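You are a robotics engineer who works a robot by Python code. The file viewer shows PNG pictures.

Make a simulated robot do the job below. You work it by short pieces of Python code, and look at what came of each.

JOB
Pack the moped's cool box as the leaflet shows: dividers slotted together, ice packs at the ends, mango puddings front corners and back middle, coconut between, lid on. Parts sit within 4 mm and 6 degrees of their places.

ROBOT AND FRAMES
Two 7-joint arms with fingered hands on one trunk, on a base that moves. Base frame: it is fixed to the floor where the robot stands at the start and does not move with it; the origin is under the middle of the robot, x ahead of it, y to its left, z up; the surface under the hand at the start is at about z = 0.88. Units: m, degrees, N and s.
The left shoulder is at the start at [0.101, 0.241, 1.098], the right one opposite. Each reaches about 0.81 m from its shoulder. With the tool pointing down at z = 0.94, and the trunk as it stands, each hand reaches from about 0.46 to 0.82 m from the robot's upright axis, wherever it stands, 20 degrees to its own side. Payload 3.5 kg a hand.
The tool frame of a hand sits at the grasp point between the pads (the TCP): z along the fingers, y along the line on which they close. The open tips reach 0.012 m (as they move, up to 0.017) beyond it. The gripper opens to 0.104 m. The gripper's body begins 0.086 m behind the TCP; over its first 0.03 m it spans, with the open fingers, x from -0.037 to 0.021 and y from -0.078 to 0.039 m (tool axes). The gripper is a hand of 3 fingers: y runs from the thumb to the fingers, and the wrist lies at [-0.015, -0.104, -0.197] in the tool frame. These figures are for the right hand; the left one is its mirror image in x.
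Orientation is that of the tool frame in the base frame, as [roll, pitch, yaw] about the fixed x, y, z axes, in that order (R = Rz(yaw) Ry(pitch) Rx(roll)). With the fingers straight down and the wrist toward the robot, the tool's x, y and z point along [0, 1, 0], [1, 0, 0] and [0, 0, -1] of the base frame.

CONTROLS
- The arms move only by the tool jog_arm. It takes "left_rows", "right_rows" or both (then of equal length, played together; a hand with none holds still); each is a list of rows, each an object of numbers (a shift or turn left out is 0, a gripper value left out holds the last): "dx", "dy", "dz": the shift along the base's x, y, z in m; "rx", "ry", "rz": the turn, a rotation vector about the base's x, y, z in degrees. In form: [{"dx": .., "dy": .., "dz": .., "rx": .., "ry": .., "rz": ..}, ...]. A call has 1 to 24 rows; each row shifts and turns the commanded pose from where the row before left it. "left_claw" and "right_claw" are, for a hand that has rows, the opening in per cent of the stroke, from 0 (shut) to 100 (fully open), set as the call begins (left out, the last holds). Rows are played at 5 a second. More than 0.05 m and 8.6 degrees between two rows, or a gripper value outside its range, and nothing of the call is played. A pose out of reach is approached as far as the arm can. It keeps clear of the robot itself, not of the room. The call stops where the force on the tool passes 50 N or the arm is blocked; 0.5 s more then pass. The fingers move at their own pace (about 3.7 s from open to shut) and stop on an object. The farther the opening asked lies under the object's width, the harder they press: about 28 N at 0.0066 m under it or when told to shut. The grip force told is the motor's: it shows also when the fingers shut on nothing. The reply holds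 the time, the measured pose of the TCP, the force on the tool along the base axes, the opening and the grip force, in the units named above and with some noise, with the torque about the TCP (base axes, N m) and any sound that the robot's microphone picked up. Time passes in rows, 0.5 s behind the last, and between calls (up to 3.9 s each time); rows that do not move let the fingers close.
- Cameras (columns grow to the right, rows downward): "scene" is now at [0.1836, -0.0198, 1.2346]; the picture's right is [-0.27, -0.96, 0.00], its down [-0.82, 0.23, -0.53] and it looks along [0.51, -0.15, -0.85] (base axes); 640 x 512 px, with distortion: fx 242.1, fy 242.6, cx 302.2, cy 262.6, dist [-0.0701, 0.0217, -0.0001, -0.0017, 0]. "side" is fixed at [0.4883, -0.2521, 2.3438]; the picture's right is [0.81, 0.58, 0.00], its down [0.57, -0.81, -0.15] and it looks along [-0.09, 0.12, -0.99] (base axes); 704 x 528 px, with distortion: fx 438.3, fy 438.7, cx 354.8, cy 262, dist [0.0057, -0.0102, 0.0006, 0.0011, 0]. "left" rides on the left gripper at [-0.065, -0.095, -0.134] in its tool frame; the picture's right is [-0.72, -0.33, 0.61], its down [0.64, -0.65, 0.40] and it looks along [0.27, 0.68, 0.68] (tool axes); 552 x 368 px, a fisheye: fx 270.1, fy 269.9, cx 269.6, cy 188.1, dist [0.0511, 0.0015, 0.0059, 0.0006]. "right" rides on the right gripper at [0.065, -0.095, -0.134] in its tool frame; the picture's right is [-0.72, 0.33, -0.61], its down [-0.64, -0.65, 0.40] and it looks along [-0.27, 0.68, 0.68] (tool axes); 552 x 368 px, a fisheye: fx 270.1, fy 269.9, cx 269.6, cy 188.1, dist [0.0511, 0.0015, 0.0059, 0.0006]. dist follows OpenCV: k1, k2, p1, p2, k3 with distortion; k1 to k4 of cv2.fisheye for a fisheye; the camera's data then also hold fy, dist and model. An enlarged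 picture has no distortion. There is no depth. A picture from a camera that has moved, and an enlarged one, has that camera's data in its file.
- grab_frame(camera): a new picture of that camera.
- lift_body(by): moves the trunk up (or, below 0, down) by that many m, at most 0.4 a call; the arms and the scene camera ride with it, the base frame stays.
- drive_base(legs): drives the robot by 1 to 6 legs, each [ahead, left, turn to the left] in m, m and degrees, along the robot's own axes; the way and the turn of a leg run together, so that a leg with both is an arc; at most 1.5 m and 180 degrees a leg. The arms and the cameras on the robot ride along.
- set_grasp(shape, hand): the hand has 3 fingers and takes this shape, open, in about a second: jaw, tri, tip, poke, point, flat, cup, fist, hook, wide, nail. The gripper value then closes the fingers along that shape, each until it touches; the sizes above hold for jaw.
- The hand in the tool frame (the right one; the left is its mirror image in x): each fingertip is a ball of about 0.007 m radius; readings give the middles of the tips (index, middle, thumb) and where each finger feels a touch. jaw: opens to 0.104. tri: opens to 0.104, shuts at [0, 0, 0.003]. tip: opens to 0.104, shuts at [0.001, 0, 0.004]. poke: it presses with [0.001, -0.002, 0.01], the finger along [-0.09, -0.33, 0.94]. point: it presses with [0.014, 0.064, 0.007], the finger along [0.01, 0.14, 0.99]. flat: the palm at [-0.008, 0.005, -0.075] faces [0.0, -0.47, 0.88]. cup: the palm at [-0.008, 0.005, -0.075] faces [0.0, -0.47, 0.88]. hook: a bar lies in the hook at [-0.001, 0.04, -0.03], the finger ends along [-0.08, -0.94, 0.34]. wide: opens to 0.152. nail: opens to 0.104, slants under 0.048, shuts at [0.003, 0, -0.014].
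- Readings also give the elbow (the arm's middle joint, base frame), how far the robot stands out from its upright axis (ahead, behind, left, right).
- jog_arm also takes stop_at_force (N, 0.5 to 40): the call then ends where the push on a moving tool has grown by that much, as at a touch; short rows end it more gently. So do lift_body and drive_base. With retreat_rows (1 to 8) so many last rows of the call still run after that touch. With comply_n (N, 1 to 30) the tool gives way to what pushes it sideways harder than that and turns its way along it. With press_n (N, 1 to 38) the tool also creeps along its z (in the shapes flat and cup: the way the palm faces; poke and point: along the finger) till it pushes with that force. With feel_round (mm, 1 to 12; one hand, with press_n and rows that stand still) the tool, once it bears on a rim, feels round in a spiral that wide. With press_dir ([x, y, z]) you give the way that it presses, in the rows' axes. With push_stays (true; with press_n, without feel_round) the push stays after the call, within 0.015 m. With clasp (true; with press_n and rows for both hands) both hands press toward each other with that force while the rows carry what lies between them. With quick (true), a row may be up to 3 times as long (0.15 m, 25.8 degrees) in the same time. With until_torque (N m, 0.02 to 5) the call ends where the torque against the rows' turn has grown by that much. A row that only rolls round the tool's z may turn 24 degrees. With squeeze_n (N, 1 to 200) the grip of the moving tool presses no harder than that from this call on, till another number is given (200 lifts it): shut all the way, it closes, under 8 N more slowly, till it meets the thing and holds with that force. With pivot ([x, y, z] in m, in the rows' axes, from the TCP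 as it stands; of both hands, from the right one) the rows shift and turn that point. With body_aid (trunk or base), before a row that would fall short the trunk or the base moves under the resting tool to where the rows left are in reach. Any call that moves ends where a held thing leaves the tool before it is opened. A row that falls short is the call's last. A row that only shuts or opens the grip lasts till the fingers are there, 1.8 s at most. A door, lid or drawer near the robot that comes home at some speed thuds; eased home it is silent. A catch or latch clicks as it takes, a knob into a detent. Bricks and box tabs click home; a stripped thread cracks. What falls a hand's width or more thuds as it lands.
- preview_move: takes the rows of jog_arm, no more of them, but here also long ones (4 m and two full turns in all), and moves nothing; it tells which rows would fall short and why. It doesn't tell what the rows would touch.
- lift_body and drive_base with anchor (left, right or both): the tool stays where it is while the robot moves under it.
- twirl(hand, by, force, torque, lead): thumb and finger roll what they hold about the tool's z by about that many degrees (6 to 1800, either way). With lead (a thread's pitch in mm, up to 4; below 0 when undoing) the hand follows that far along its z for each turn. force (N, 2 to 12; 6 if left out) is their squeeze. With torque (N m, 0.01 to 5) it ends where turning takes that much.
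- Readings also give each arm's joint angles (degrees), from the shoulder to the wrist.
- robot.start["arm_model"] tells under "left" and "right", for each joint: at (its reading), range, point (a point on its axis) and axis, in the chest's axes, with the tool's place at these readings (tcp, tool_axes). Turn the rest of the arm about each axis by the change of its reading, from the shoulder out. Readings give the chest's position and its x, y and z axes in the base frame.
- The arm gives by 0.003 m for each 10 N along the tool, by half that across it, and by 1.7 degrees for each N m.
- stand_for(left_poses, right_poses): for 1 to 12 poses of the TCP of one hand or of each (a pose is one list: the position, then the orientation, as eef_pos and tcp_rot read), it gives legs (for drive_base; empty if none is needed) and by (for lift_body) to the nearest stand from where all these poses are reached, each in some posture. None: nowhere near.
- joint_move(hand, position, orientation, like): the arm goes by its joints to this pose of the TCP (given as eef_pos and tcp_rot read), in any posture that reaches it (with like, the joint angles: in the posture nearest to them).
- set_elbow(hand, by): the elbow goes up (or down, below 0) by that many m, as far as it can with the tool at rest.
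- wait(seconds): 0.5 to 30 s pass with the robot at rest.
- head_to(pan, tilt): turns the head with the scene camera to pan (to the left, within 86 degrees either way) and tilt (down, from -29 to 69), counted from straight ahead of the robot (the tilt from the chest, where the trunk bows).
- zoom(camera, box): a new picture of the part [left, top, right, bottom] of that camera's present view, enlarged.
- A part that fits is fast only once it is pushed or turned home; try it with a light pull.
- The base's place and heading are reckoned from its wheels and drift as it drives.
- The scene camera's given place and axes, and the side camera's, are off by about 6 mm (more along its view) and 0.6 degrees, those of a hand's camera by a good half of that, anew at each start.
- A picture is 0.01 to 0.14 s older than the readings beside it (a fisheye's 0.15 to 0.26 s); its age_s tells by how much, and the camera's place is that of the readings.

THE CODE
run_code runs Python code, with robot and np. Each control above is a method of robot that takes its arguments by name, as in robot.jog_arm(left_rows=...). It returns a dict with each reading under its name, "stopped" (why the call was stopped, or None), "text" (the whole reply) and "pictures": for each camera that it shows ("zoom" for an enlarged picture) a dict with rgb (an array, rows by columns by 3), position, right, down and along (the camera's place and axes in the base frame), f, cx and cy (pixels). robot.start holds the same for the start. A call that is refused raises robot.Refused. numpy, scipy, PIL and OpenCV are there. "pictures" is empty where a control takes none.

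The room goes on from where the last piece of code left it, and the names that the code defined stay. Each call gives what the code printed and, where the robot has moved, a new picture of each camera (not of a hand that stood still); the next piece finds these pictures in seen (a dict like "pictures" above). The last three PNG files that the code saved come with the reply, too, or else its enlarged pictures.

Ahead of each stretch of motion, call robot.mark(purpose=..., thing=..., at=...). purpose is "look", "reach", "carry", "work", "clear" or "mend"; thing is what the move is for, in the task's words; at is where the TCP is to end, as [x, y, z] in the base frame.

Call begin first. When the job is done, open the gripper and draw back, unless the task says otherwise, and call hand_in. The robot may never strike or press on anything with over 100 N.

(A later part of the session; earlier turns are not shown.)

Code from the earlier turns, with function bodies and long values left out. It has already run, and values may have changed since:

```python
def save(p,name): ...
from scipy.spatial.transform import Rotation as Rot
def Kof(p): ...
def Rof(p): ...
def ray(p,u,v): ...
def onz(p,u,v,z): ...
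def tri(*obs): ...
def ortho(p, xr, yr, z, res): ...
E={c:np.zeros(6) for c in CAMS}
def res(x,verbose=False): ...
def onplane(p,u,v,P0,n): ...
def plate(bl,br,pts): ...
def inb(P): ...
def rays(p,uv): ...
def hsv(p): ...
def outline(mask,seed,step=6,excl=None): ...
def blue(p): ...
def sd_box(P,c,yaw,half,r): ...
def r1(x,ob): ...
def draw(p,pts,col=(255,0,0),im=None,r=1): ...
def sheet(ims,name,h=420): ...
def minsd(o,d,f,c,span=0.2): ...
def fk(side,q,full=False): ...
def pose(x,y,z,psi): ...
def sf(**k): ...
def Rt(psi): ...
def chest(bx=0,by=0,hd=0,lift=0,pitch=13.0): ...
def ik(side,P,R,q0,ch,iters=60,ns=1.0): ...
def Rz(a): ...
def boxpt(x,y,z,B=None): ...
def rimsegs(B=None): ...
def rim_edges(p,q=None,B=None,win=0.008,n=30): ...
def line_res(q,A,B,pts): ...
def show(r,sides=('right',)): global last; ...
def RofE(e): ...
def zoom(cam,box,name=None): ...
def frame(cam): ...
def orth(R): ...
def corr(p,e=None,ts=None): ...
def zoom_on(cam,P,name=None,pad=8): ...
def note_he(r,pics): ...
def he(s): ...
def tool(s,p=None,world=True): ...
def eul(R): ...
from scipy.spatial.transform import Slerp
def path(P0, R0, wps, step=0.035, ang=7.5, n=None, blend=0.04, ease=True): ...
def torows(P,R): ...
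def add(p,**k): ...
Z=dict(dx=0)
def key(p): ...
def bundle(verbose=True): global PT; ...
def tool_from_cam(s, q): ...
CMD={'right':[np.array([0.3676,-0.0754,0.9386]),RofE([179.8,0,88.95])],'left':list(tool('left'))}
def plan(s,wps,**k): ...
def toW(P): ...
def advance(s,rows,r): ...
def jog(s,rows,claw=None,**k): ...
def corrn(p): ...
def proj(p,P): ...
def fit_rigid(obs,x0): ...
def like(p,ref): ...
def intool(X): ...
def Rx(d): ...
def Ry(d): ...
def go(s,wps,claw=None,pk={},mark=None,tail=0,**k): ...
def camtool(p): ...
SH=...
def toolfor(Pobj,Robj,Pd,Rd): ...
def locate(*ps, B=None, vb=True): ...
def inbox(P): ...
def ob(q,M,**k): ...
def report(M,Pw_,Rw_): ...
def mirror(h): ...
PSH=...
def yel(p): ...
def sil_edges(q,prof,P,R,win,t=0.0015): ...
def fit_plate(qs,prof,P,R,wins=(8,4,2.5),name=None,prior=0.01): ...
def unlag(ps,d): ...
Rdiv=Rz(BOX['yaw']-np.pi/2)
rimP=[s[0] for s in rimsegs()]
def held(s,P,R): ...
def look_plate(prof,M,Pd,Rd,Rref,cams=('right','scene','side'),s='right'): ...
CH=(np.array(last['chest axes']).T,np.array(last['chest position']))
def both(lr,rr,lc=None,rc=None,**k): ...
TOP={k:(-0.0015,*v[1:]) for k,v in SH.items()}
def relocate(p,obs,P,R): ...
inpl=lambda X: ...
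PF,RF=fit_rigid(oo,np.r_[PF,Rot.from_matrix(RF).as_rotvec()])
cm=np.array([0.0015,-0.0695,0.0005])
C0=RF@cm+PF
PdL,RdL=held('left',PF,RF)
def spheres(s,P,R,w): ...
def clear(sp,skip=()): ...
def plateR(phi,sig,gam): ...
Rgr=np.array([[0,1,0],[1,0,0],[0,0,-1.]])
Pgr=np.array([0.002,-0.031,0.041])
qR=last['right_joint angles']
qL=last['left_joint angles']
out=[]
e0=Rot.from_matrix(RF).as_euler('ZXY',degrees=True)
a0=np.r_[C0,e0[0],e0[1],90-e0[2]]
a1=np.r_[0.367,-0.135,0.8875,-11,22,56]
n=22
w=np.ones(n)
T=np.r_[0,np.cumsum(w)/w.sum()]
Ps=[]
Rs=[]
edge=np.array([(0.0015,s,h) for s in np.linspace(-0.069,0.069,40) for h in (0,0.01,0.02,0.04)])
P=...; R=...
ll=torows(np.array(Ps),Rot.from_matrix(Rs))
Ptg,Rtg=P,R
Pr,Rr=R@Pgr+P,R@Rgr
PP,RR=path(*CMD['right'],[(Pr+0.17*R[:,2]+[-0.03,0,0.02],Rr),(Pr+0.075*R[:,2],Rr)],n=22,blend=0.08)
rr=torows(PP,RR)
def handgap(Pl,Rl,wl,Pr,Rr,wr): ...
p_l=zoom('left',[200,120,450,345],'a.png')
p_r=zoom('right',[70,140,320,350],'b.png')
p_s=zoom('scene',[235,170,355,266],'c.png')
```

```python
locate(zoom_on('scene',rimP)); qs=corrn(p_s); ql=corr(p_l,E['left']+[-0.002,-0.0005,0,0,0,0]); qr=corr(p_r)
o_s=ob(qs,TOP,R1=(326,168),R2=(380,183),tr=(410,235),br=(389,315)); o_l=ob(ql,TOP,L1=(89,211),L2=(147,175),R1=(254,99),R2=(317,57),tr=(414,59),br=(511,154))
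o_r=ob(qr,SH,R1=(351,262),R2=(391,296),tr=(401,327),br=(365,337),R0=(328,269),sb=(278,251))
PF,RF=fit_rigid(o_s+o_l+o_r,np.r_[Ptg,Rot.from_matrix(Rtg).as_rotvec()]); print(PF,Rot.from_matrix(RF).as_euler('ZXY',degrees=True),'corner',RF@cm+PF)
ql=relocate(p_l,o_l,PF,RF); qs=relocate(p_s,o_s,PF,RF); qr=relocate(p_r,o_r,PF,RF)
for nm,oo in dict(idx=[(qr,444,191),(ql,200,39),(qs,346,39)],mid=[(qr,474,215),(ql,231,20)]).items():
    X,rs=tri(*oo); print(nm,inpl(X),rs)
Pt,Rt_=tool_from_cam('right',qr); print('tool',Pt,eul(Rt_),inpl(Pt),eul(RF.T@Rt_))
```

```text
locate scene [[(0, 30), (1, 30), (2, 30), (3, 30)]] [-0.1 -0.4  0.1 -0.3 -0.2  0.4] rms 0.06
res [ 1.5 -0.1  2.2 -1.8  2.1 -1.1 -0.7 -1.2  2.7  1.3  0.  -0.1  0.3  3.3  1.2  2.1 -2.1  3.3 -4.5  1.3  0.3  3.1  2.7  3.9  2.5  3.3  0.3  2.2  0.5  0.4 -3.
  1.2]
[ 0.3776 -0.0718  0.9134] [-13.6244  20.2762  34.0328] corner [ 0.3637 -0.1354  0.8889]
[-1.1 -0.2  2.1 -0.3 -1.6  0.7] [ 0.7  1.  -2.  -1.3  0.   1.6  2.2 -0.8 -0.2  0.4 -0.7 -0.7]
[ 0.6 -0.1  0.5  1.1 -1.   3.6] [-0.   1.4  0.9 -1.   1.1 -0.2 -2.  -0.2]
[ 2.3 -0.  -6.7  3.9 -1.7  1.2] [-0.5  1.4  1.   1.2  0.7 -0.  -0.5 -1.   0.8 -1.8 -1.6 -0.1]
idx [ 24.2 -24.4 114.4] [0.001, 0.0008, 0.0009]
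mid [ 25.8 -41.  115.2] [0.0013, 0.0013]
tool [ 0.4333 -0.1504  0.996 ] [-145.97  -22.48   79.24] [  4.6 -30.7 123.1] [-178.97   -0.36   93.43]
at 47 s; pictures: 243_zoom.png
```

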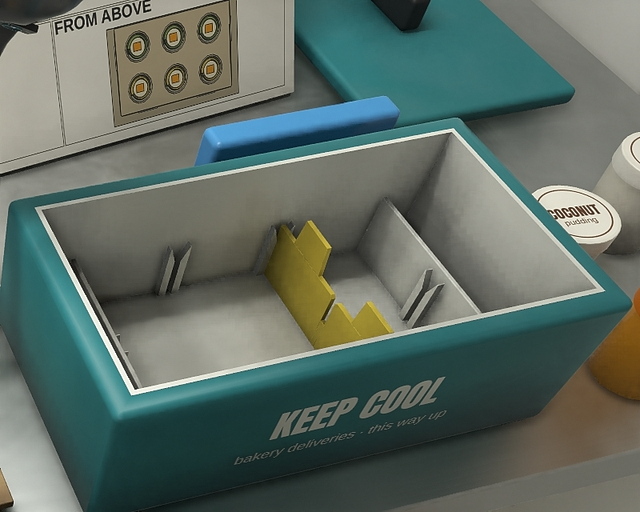

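```python
P0,R0=CMD['right']; g=P0+RF@[-0.0040,0.0013,-0.0774]; Rg=Rot.from_rotvec(RF[:,2]*np.radians(-6)).as_matrix()@R0
print(clear(spheres('right',g+[0.002,0,0],Rg,0.017)),handgap(*CMD['left'],0.03,g,Rg,0.017))
r=go('right',[(g+0.04*RF[:,2],Rg),(g,Rg)],claw=16,pk=dict(n=9,blend=0.01),tail=2,mark=('mend','fallen short divider'))
p_l=zoom('left',[200,120,450,345],'a.png'); p_r=zoom('right',[90,120,340,330],'b.png'); p_s=zoom('scene',[235,170,355,266],'c.png')
q=camtool(p_r); Pd,Rd=fit_plate([q],PSH,*held('right',PF,RF),wins=(14,8,4,2.5)); print('tcp in plate',-Rd.T@Pd,eul(Rd.T))
```

```text
(0.0191, 'box', 15) 0.04
t 49.5 stopped: None
  right [0.3911, -0.1163, 0.9312] [-144.2, -18.7, 74.0] F [0.5, 0.2, 0.6] T [0.04, -0.06, -0.02] w 0.0147 gf 0.0
   q [97.6, 29.7, -108.7, 73.9, -73.7, 56.4, -125.2] elbow [0.1818, -0.3682, 1.2122] tips [[0.0057, 0.0146, 0.0032], [-0.011, 0.0155, 0.0036], [-0.0002, -0.0157, 0.0028]]
   left_mean force [0.61, 0.48, -0.26]
   left_touch [[-0.008, 0.0302, -0.0121], None, [-0.0001, -0.0288, 0.0004]]
   right_mean force [-0.37, -0.45, 0.05]
   right joints allow a turn about the tool's z of [60.0, -30.0]
   cmd [ 0.3908 -0.1145  0.9328] [-144.16  -18.64   73.7 ] meas [ 0.3908 -0.1155  0.931 ] [-144.11  -18.71   74.08] diff mm [-0.  -1.  -1.8]
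edge fit [('right', 30, 0.03)]
tcp in plate [ 0.0015 -0.0285  0.0433] [179.46  -1.87  88.06]
at 50 s; pictures: scene, right, side, a.png, b.png, c.png
```

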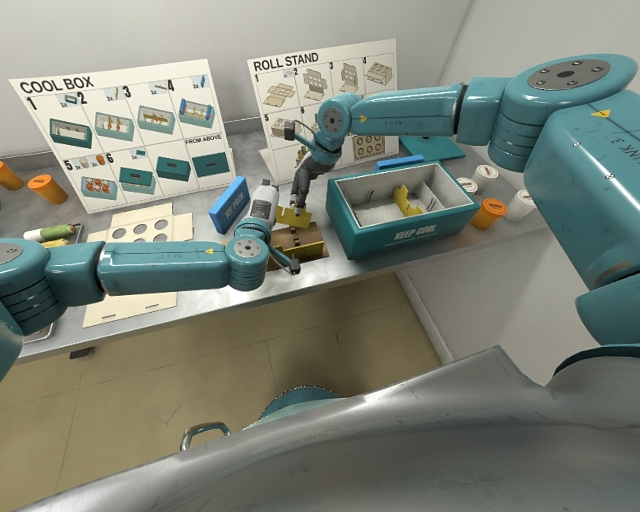

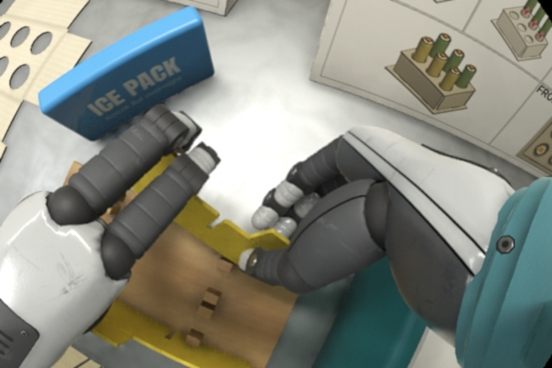

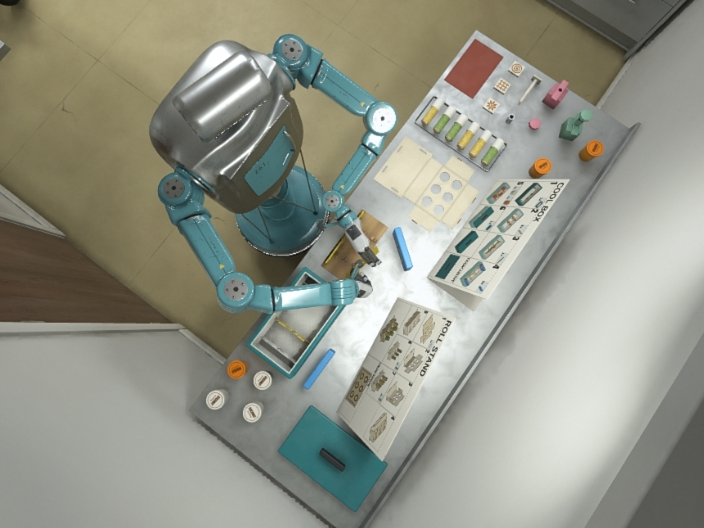

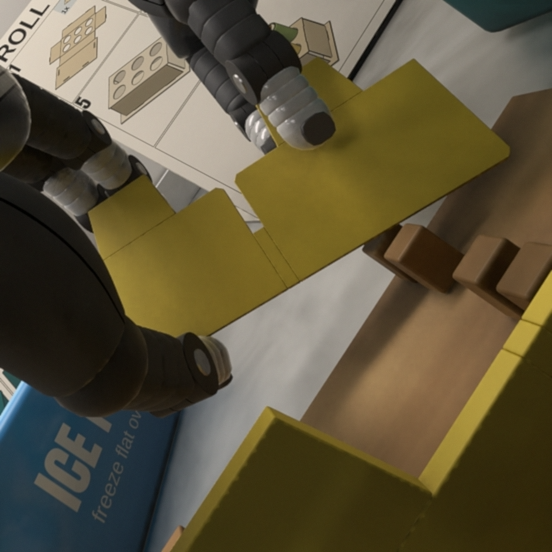

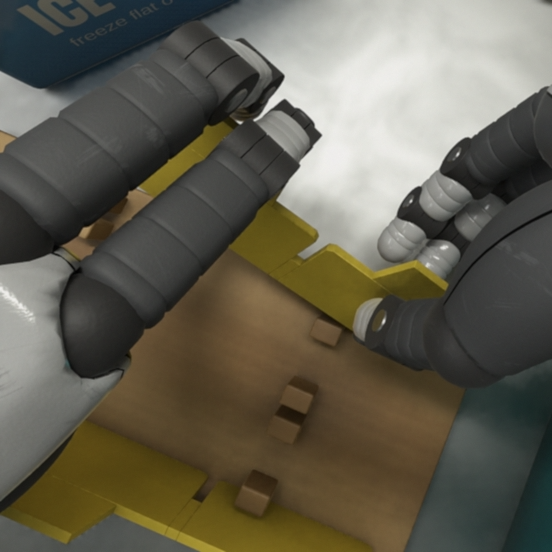

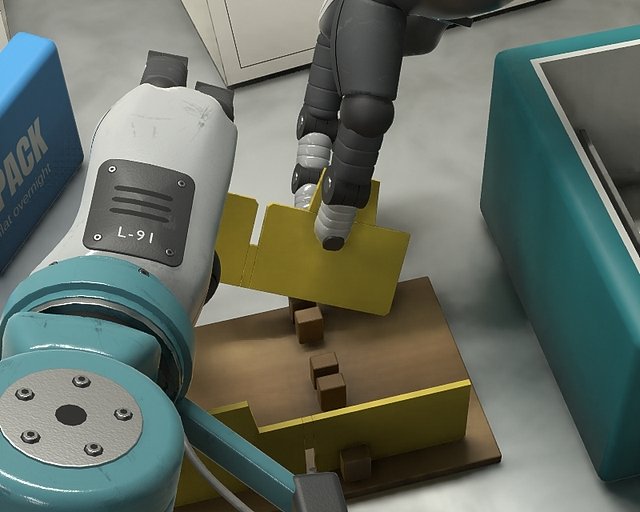

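```python
d=RF@[0,-0.0018,-0.004]
r=jog('right',[dict(dx=d[0],dy=d[1],dz=d[2])]+[Z]*5,claw=0,squeeze_n=7)
p_l=zoom('left',[200,120,450,345],'a.png'); p_r=zoom('right',[90,120,340,330],'b.png'); p_s=zoom('scene',[235,170,355,266],'c.png')
q=camtool(p_r); Pd,Rd=fit_plate([q],PSH,*held('right',PF,RF),wins=(14,8,4,2.5)); print('tcp in plate',-Rd.T@Pd,eul(Rd.T))
```

```text
t 50.8 stopped: None
  right [0.3887, -0.1155, 0.9278] [-144.1, -18.8, 73.9] F [-1.7, -0.5, 1.5] T [-0.01, 0.01, -0.02] w 0.0042 gf 6.7
   q [97.3, 29.8, -108.9, 74.4, -74.1, 55.9, -124.8] elbow [0.1824, -0.3678, 1.2114] tips [[0.0058, 0.0049, 0.0019], [-0.0114, 0.0068, 0.0029], [0.0002, -0.0093, 0.0024]]
   left_mean force [-0.01, -0.02, -0.29]
   left_touch [[-0.0076, 0.0294, -0.0105], None, [-0.0002, -0.0292, 0.0]]
   right_mean force [-0.96, 0.01, 0.86]
   right_touch [[0.006, 0.0008, 0.0028], [-0.0117, 0.0014, 0.0034], [0.0008, -0.0033, 0.0013]]
   right joints allow a turn about the tool's z of [60.0, -30.0]
   cmd [ 0.3885 -0.1145  0.9291] [-144.16  -18.64   73.7 ] meas [ 0.3885 -0.1145  0.9282] [-144.11  -18.74   74.11] diff mm [-0.  -0.  -0.9]
edge fit [('right', 36, 0.23)]
tcp in plate [-0.     -0.031   0.0367] [179.39  -0.65  84.88]
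at 51 s; pictures: scene, right, side, a.png, b.png, c.png
```

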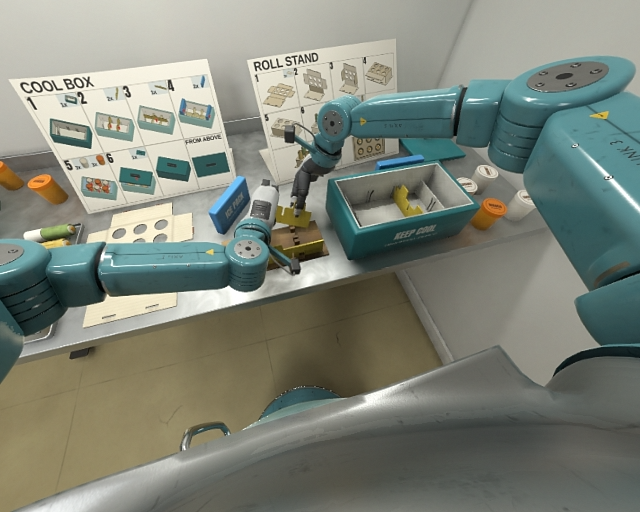

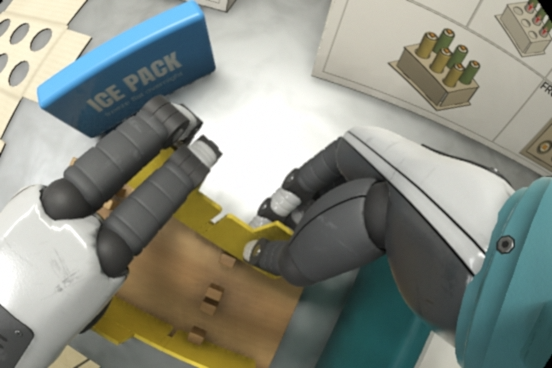

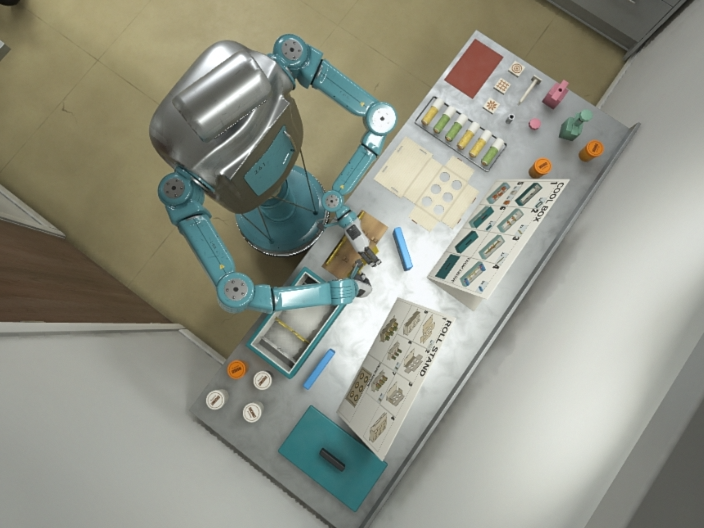

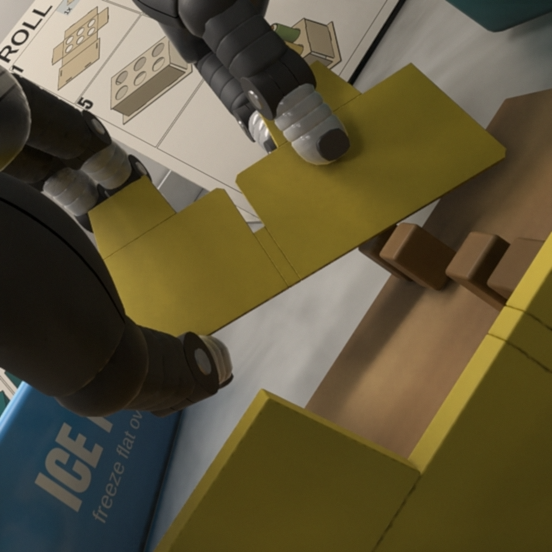

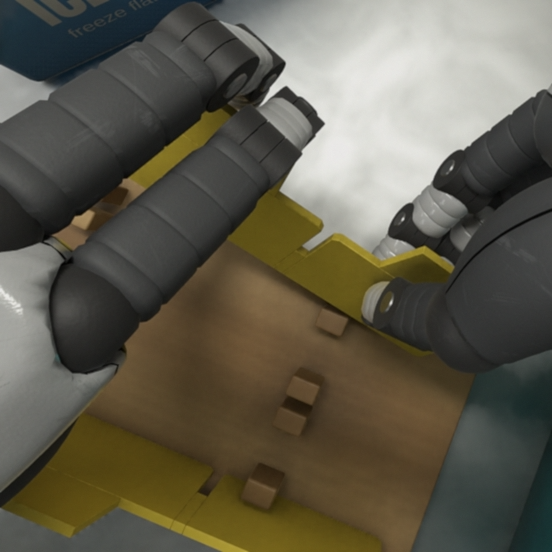

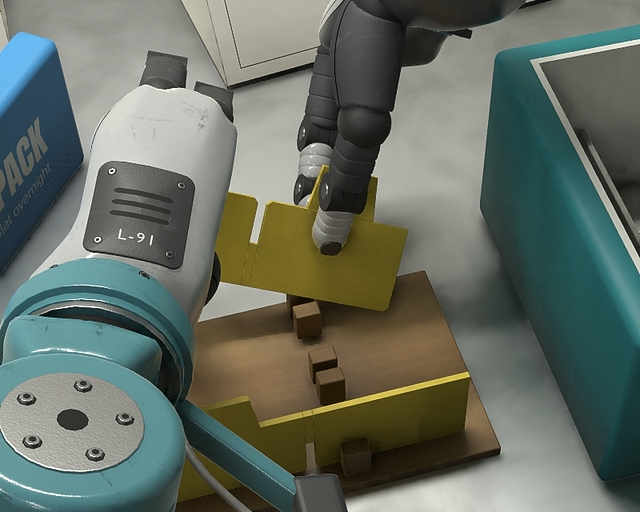

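```python
P0,R0=CMD['left']; park=np.array([0.33,0.22,1.10])
wp=[(P0-0.07*R0[:,2],R0),(P0-0.10*R0[:,2]+[0,0.05,0.01],R0),(park,Rt(80)@Rx(-15))]
PP,RR=path(P0,R0,wp,n=14,blend=0.04)
print([clear(spheres('left',p,r_.as_matrix(),0.047))[0] for p,r_ in zip(PP,RR)]); print([handgap(p,r_.as_matrix(),0.047,*CMD['right'],0.008) for p,r_ in zip(PP,RR)])
ll=[Z]*6+torows(PP,RR); pv=robot.preview_move(left_rows=ll)['text']; print(pv)
assert pv.startswith('every') and min(handgap(p,r_.as_matrix(),0.047,*CMD['right'],0.008) for p,r_ in zip(PP,RR))>0.012
robot.mark(purpose='clear',thing='fallen short divider',at=list(park))
r=jog('left',ll,claw=75)
print(last['right_touch'],last['right_finger_force'])
p_r=zoom('right',[90,120,340,330],'b.png'); q=camtool(p_r); Pd,Rd=fit_plate([q],PSH,Pd,Rd,wins=(14,8,4,2.5),name='a.png'); print('tcp in plate',-Rd.T@Pd,eul(Rd.T))
```

```text
[0.0181, 0.0278, 0.0256, 0.0252, 0.0393, 0.057, 0.0709, 0.0805, 0.0938, 0.1118, 0.1287, 0.1418, 0.1585, 0.1779, 0.1884]
[np.float64(0.038), np.float64(0.039), np.float64(0.042), np.float64(0.042), np.float64(0.047), np.float64(0.062), np.float64(0.082), np.float64(0.105), np.float64(0.13), np.float64(0.157), np.float64(0.183), np.float64(0.211), np.float64(0.238), np.float64(0.266), np.float64(0.28)]
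every row is in reach
left fingertips at the last pose, as now bent (base frame): [[0.357, 0.208, 1.104], [0.357, 0.225, 1.104], [0.3, 0.224, 1.089]]
t 56.3 stopped: None
  left [0.3297, 0.2191, 1.1012] [164.9, -0.1, 79.7] F [1.3, 0.0, -0.3] T [-0.04, -0.02, 0.0] w 0.0795 gf 0.0
   q [102.9, 67.0, -86.8, 134.3, 52.3, -68.3, 64.8] elbow [0.0508, 0.5059, 1.2394] tips [[-0.0059, 0.0457, 0.0043], [0.0108, 0.046, 0.0043], [0.0001, -0.0465, 0.0032]]
   right_touch [[0.0061, 0.0011, 0.0032], [-0.011, -0.0001, 0.0036], [-0.0001, -0.0023, 0.0025]]
   left joints allow a turn about the tool's z of [220.0, -110.0]
   cmd [0.33 0.22 1.1 ] [165.   0.  80.] meas [0.3285 0.22   1.1014] [165.01  -0.24  79.66] diff mm [-1.5  0.   1.4]
[[0.0061, 0.0011, 0.0032], [-0.011, -0.0001, 0.0036], [-0.0001, -0.0023, 0.0025]] 7.3
edge fit [('right', 65, 0.22)]
tcp in plate [ 0.0005 -0.032   0.0354] [177.48  -3.66  90.74]
at 56 s; pictures: scene, left, side, b.png, a.png
```

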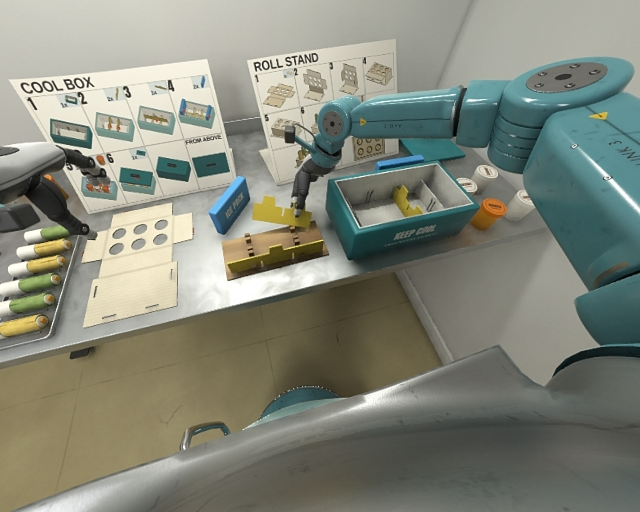

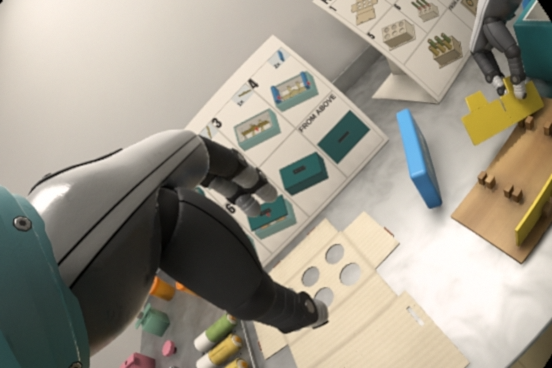

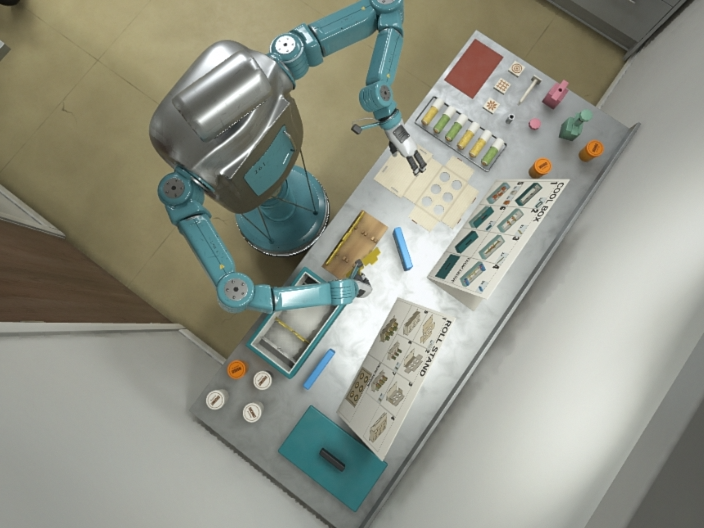

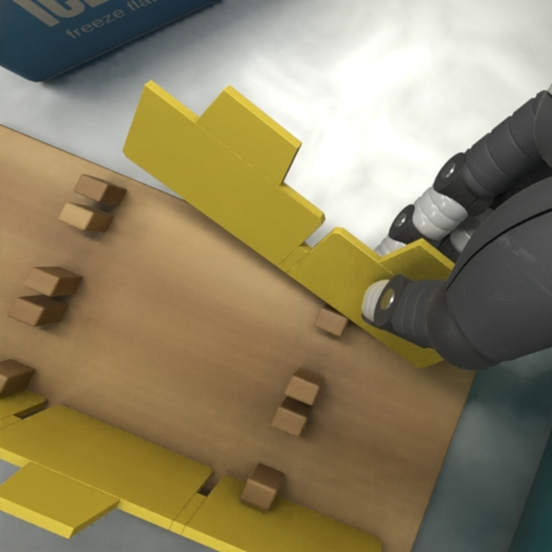

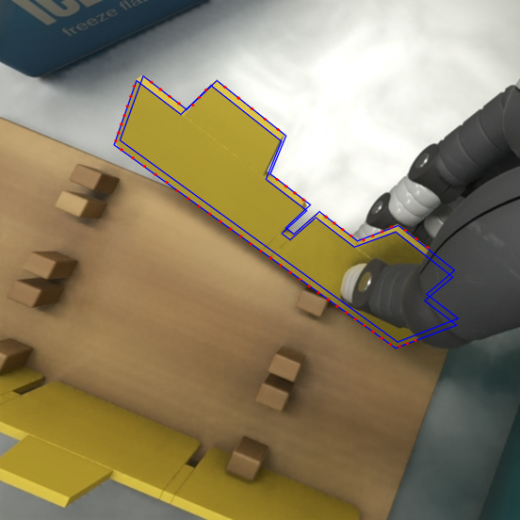

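```python
Ph,Rh=toolfor(boxpt(0,0.0365,0.012),Rdiv,Pd,Rd); print(Ph,eul(Rh))
P0,R0=CMD['right']; Rup=Rz(np.radians(-20))@Rd.T
sl=lambda A,B,t:Slerp([0,1],Rot.from_matrix([A,B]))(t).as_matrix()
wp=[(P0+[0,0,0.03],R0),([0.375,-0.13,1.045],sl(R0,Rup,0.8)),(Ph+[0,0.012,0.016],Rh),(Ph,Rh)]
PP,RR=path(P0,R0,wp,n=22,blend=0.04); pl=np.array([(0,*a) for a in PSH])@Rd.T+Pd
print([clear((pl@r_.as_matrix().T+p,np.zeros(len(pl))))[0] for p,r_ in zip(PP,RR)])
r=go('right',wp,pk=dict(n=22,blend=0.04),tail=2,mark=('carry','short divider'))
P_,R_=look_plate(PSH,SH,Pd,Rd,Rdiv)
```

```text
[ 0.3005 -0.314   1.0302] [177.48  -3.66   0.1 ]
[0.0064, 0.0193, 0.0404, 0.0449, 0.0429, 0.0462, 0.044, 0.0428, 0.0407, 0.0333, 0.0279, 0.0264, 0.0267, 0.027, 0.0272, 0.0274, 0.0275, 0.027, 0.027, 0.0272, 0.0275, 0.0204, 0.0118]
t 61.4 stopped: None
  right [0.3017, -0.3147, 1.0297] [177.3, -3.7, 0.2] F [1.0, 0.0, -0.6] T [0.04, 0.02, 0.01] w 0.0003 gf 7.1
   q [128.9, 38.2, -131.1, 113.3, -93.4, 97.7, -23.6] elbow [0.1312, -0.4102, 1.3374] tips [[0.0059, 0.0056, 0.0035], [-0.0098, 0.0064, 0.0038], [0.0, -0.0085, 0.0029]]
   left_mean force [0.01, -0.16, -0.1]
   right_mean force [0.09, -0.06, -0.11]
   right_touch [[0.0068, 0.0005, 0.0028], [-0.0117, 0.0008, 0.0025], [0.0009, -0.0028, 0.0027]]
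   right joints allow a turn about the tool's z of [220.0, -120.0]
   cmd [ 0.3005 -0.314   1.0302] [177.48  -3.66   0.1 ] meas [ 0.3017 -0.3136  1.0295] [177.37  -3.68   0.35] diff mm [ 1.1  0.5 -0.6]
locate right [[(0, 26), (1, 12), (2, 25), (3, 25)], [(1, 8), (2, 26), (3, 15)]] [ 0.6 -1.4 -0.2 -4.7 -0.1 -1.8] rms 0.13
locate scene [[(0, 30), (1, 30), (2, 30), (3, 14)]] [-0.  -0.2  0.1 -0.2 -0.3  0.2] rms 0.07
locate side [[(0, 18), (1, 14), (2, 30), (3, 30)]] [ 0.  -0.  -0.1 -0.   0.1  0.3] rms 0.05
edge fit [('right', 62, 0.21)]
   centre [ 2.5 40.5 13.3] [1.72 0.3  4.52]
edge fit [('scene', 59, 0.19), ('side', 37, 0.03)]
   centre [ 2.7 40.3 12.9] [1.52 0.38 4.3 ]
edge fit [('right', 65, 0.24), ('scene', 59, 0.22), ('side', 39, 0.06)]
   centre [ 2.6 40.3 13. ] [1.5  0.36 4.31]
   bl [71.9 45.5 15.3]
   br [-66.7  35.1  11.6]
   tl [71.4 45.2 54.3]
   tr [-68.2  34.7  50.6]
at 61 s; pictures: scene, right, side, a.png
```

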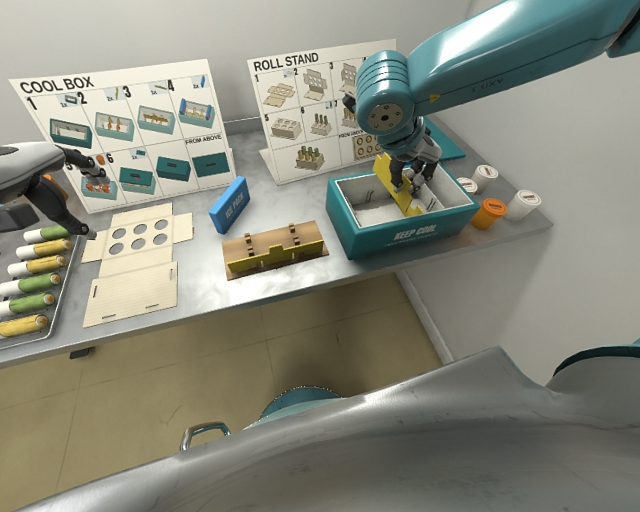

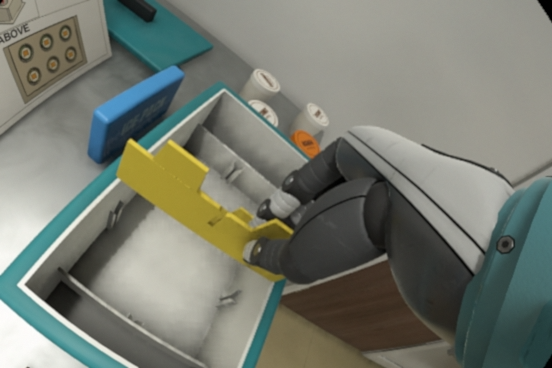

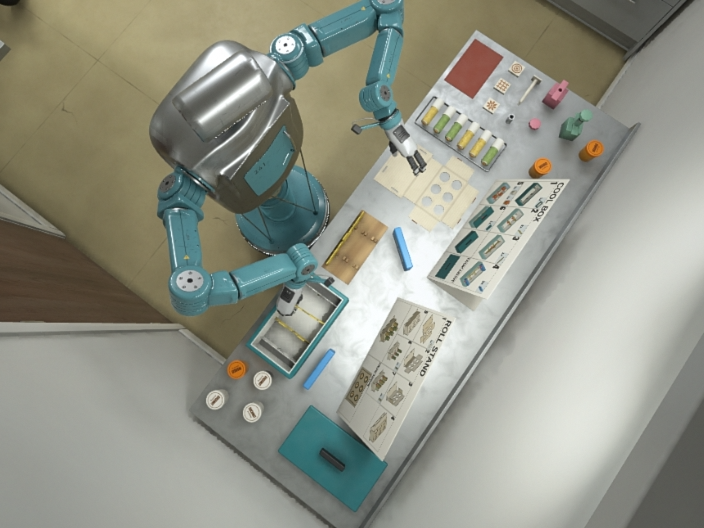

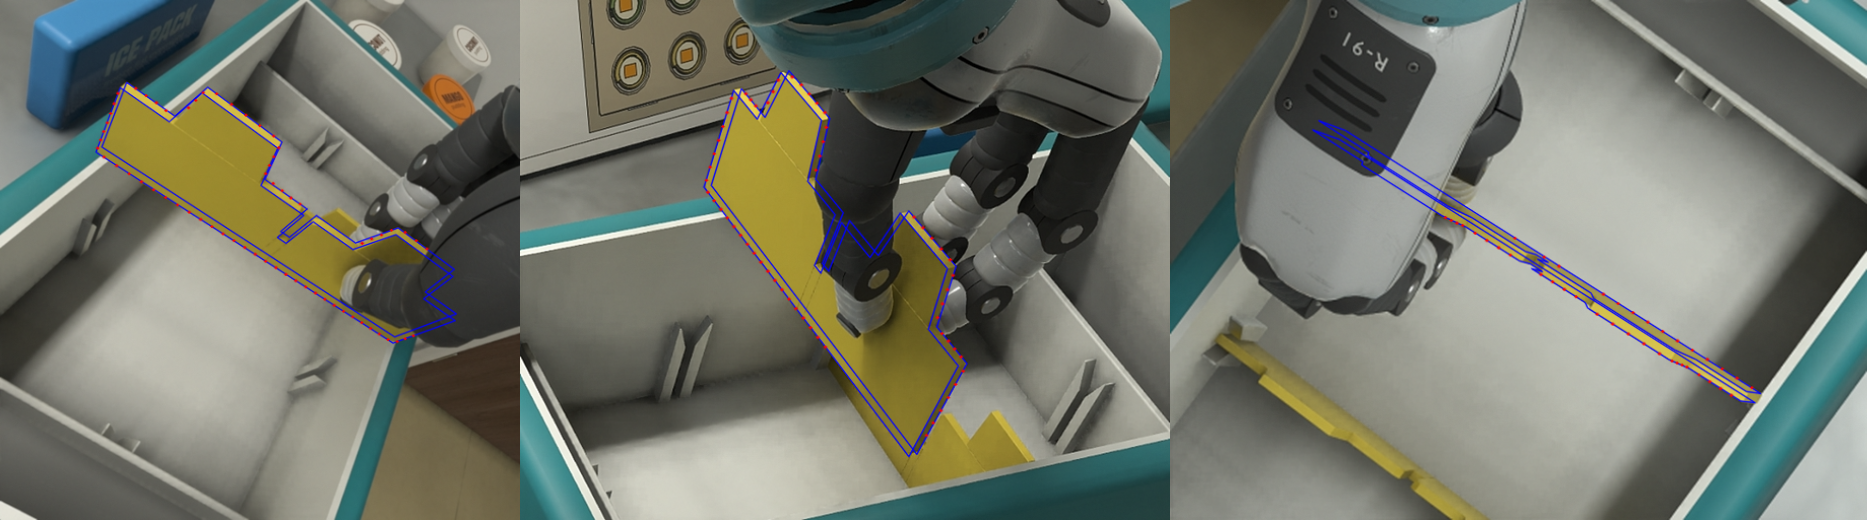

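```python
Pd,Rd=held('right',P_,R_)
r=go('right',[toolfor(boxpt(0,0.0365,0.003),Rdiv,Pd,Rd)],pk=dict(n=3),tail=1,mark=('carry','short divider'))
P_,R_=look_plate(PSH,SH,Pd,Rd,Rdiv)
e=inbox(P_); ang=eul(Rdiv.T@R_)
if abs(e[0])<0.0009 and abs(e[1]-0.0365)<0.003 and np.abs(ang).max()<2:
    Pd,Rd=held('right',P_,R_); Rv=sl(Rdiv,R_,0.4)
    r=go('right',[toolfor(boxpt(0.0002,0.0365,-0.02),Rv,Pd,Rd),toolfor(boxpt(0.0002,0.0365,-0.0885),Rv,Pd,Rd)],pk=dict(n=18,blend=0),tail=2,mark=('carry','short divider'),stop_at_force=4)
    P_,R_=look_plate(PSH,SH,Pd,Rd,Rdiv)
```

```text
t 62.5 stopped: None
  right [0.2993, -0.3152, 1.0196] [177.0, -2.5, -3.8] F [-0.1, -0.1, 0.1] T [-0.01, -0.03, 0.02] w 0.0 gf 6.9
   q [126.7, 36.7, -131.2, 110.2, -91.0, 98.6, -21.6] elbow [0.1368, -0.4082, 1.3299] tips [[0.0059, 0.006, 0.0042], [-0.0098, 0.0064, 0.0038], [0.0009, -0.0083, 0.0031]]
   right_touch [[0.0068, 0.0011, 0.0034], [-0.0097, 0.0005, 0.0046], [0.0007, -0.0019, 0.0028]]
   right joints allow a turn about the tool's z of [220.0, -120.0]
   cmd [ 0.2986 -0.315   1.0211] [177.02  -2.19  -4.18] meas [ 0.3    -0.3153  1.0201] [176.88  -2.44  -3.82] diff mm [ 1.4 -0.3 -1. ]
locate right [[(0, 20), (1, 11), (2, 24), (3, 27)], [(1, 7), (2, 24), (3, 12)]] [ 0.1  0.3 -1.1 -5.1  0.3 -0.8] rms 0.13
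locate scene [[(0, 30), (1, 30), (2, 30), (3, 15)]] [-0.  -0.3  0.2 -0.1 -0.3  0.3] rms 0.07
locate side [[(0, 12), (1, 15), (2, 30), (3, 30)]] [ 0.  -0.   0.  -0.   0.1  0.3] rms 0.07
edge fit [('right', 59, 0.18)]
   centre [ 0.9 33.5  3.3] [ 0.8  -0.8  -3.56]
edge fit [('scene', 59, 0.03), ('side', 34, 0.06)]
   centre [ 0.9 33.1  2.3] [ 0.43 -0.62 -3.82]
edge fit [('right', 64, 0.26), ('scene', 59, 0.25), ('side', 33, 0.21)]
   centre [ 1.  33.1  2.5] [ 0.5  -0.61 -3.81]
   bl [70.3 28.5  3.6]
   br [-68.4  37.7   2.4]
   tl [70.5 28.9 42.6]
   tr [-69.2  38.2  41.4]
at 63 s; pictures: scene, right, side, a.png
```

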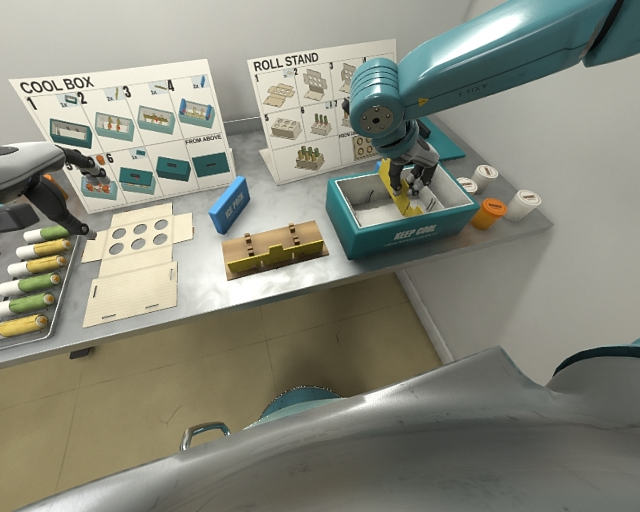

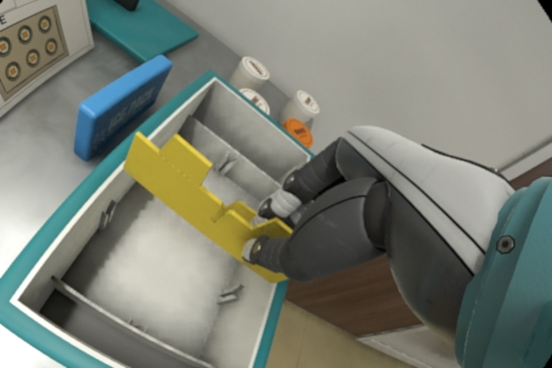

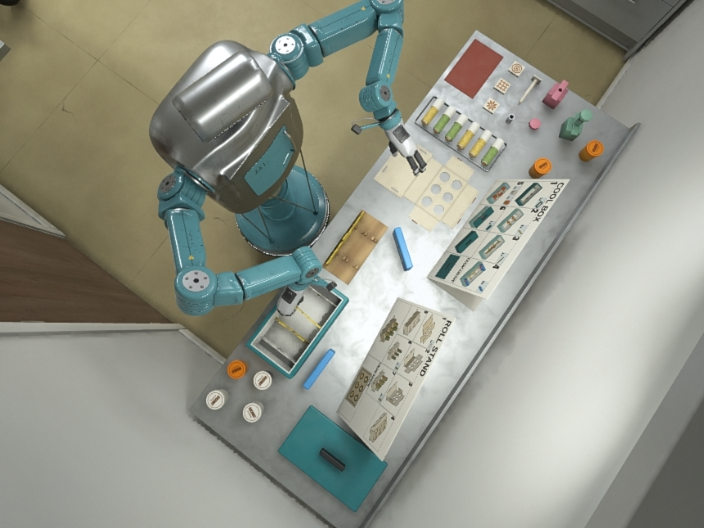

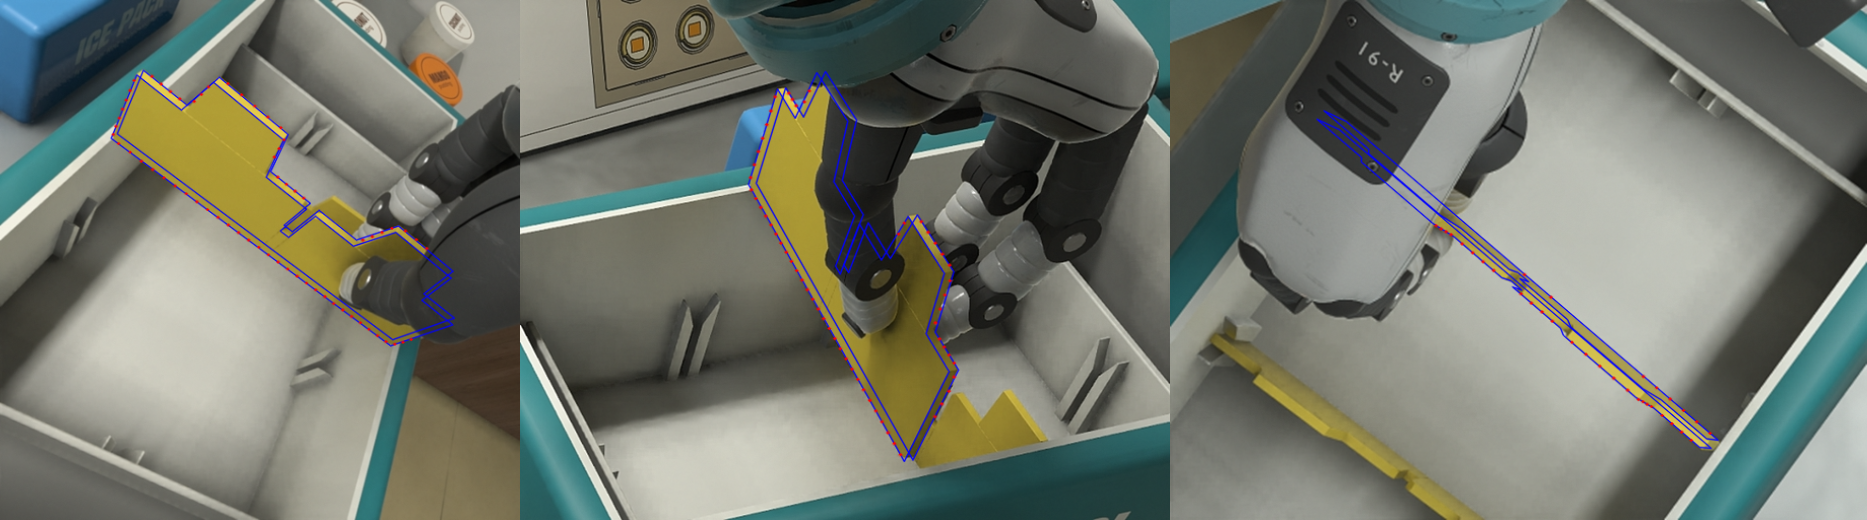

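```python
P0,R0=CMD['right']; R1=Rz(np.radians(2.6))@R0
r=go('right',[(P0+[-0.001,0.0002,-0.001],R0),(P0+[-0.001,0.0005,-0.02],R1),(P0+[-0.001,0.0005,-0.046],R1)],pk=dict(n=10,blend=0),tail=1,mark=('carry','short divider'),stop_at_force=4)
Pd,Rd=Rt_.T@np.zeros(3),None
Pd,Rd=R0.T@(P_-P0),R0.T@R_
P_,R_=look_plate(PSH,SH,Pd,Rd,Rdiv)
```

```text
t 65.1 stopped: None
  right [0.2983, -0.3161, 0.9748] [177.1, -2.4, -1.6] F [-0.6, 0.6, -0.5] T [-0.01, 0.0, 0.0] w 0.0027 gf 7.0
   q [119.4, 37.6, -130.5, 110.8, -97.9, 96.3, -19.6] elbow [0.1455, -0.4112, 1.3014] tips [[0.0055, 0.0058, 0.003], [-0.0102, 0.0061, 0.0028], [0.001, -0.0079, 0.0015]]
   right_touch [[0.0059, 0.0003, 0.0028], [-0.0107, 0.0017, 0.0028], [0.0, -0.0015, 0.0028]]
   right joints allow a turn about the tool's z of [220.0, -120.0]
   cmd [ 0.2976 -0.3145  0.9751] [177.02  -2.19  -1.58] meas [ 0.2991 -0.3157  0.9748] [177.2   -2.37  -1.57] diff mm [ 1.5 -1.2 -0.3]
locate right [[(0, 12), (1, 10), (2, 7), (3, 30)], [(1, 6), (2, 16), (3, 6)]] [ 0.1  0.2 -0.5 -4.2  0.4  1.2] rms 0.11
locate scene [[(0, 30), (1, 30), (2, 30), (3, 14)]] [-0.  -0.4  0.2 -0.4 -0.2  0.5] rms 0.07
locate side [[(0, 12), (1, 16), (2, 30), (3, 30)]] [ 0.  -0.  -0.1 -0.   0.1  0.3] rms 0.05
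edge fit [('right', 58, 0.06)]
   centre [ -1.5  34.6 -43.8] [-1.62 -0.18 -0.54]
edge fit [('scene', 38, 0.02), ('side', 33, 0.24)]
   centre [ -1.3  34.5 -44.3] [-2.18 -0.24 -0.75]
edge fit [('right', 58, 0.24), ('scene', 39, 0.25), ('side', 30, 0.09)]
   centre [ -1.5  34.6 -44. ] [-1.78 -0.13 -0.66]
   bl [ 68.   33.8 -45.7]
   br [-70.9  35.4 -41.4]
   tl [69.7 33.8 -6.7]
   tr [-70.2  35.4  -2.4]
at 65 s; pictures: scene, right, side, a.png
```

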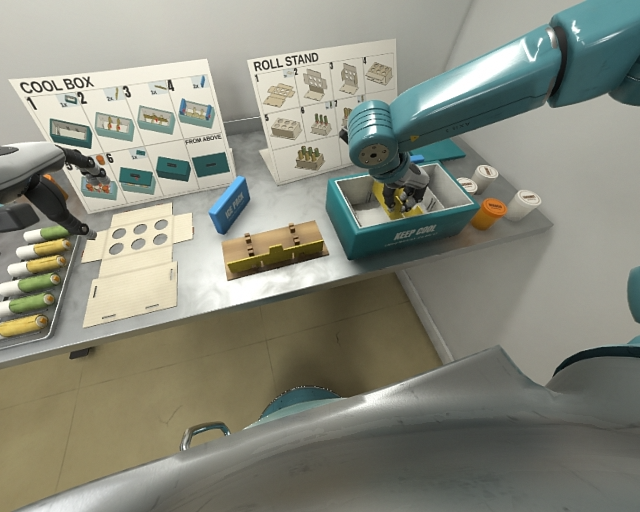

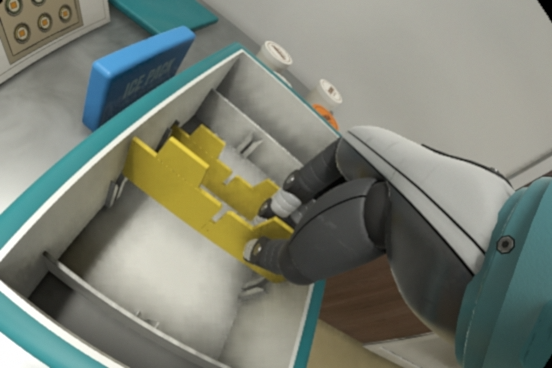

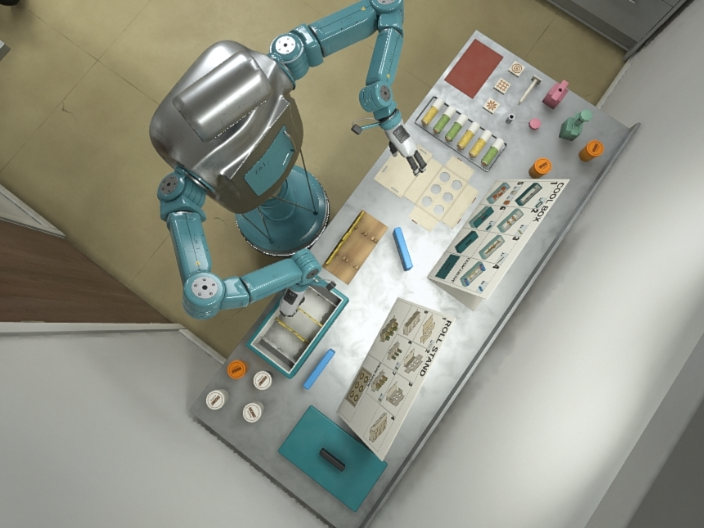

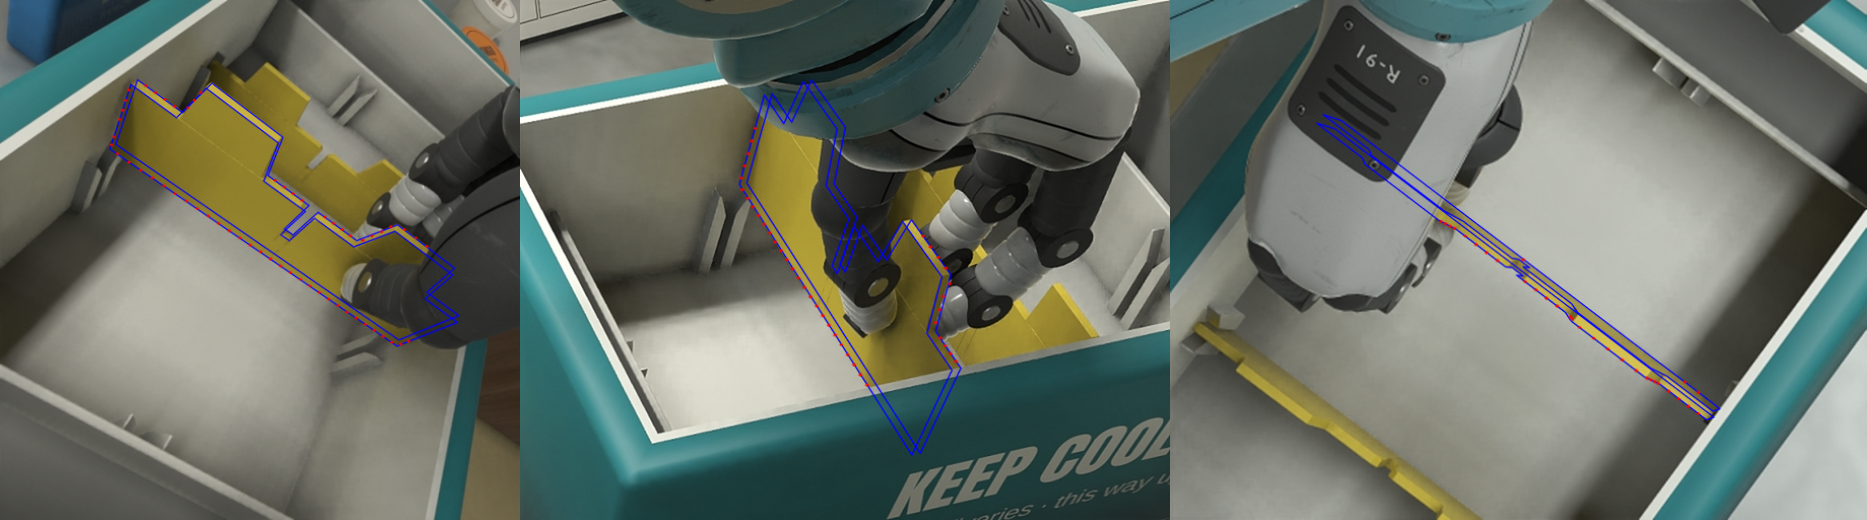

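```python
Pd,Rd=held('right',P_,R_); Rv=Rz(np.radians(-0.6))@Rdiv@Rx(-0.4)
r=go('right',[toolfor(boxpt(0.0,0.0357,-0.048),Rv,Pd,Rd),toolfor(boxpt(0.0,0.036,-0.0885),Rv,Pd,Rd)],pk=dict(n=10,blend=0),tail=2,mark=('carry','short divider'),stop_at_force=4)
P_,R_=look_plate(PSH,SH,Pd,Rd,Rdiv)
```

```text
t 67.7 stopped: None
  right [0.2993, -0.3154, 0.9278] [177.5, -3.4, -1.5] F [0.3, 0.0, 0.5] T [-0.02, 0.02, -0.02] w 0.0022 gf 7.2
   q [110.8, 37.7, -128.4, 109.0, -104.4, 95.2, -16.3] elbow [0.1593, -0.4047, 1.2637] tips [[0.0063, 0.0054, 0.0038], [-0.0106, 0.0074, 0.0034], [0.001, -0.0079, 0.0015]]
   left_mean force [0.23, 0.08, -0.03]
   right_mean force [-0.26, -0.29, 0.32]
   right_touch [[0.0054, -0.0005, 0.0031], [-0.0112, 0.0001, 0.0024], [0.0006, -0.0016, 0.0032]]
   right joints allow a turn about the tool's z of [220.0, -120.0]
   cmd [ 0.2982 -0.3132  0.9298] [177.17  -3.56  -1.53] meas [ 0.3    -0.3142  0.9282] [177.38  -3.55  -1.55] diff mm [ 1.8 -1.  -1.6]
locate right [[(0, 4), (3, 20)], []] [-0.3 -0.7 -0.5 -3.1 -0.   1.5] rms 0.07
locate scene [[(0, 30), (1, 30), (2, 29)]] [-0.  -0.3  0.  -0.1 -0.4  0.4] rms 0.07
locate side [[(0, 11), (1, 18), (2, 30), (3, 30)]] [ 0.  -0.  -0.1  0.   0.1  0.3] rms 0.04
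edge fit [('right', 50, 0.16)]
   centre [  0.9  37.  -88.6] [-0.5  -0.32 -0.37]
edge fit [('scene', 20, 0.02), ('side', 25, 0.03)]
   centre [  0.4  36.8 -87.9] [-0.01 -0.14  0.07]
edge fit [('right', 51, 0.29), ('scene', 20, 1.42), ('side', 24, 0.09)]
   centre [  1.2  36.7 -89. ] [ 0.1  -0.26  0.02]
   bl [ 70.7  36.7 -88.4]
   br [-68.3  36.7 -88.6]
   tl [ 71.1  36.9 -49.4]
   tr [-68.9  36.9 -49.6]
at 68 s; pictures: scene, right, side, a.png
```

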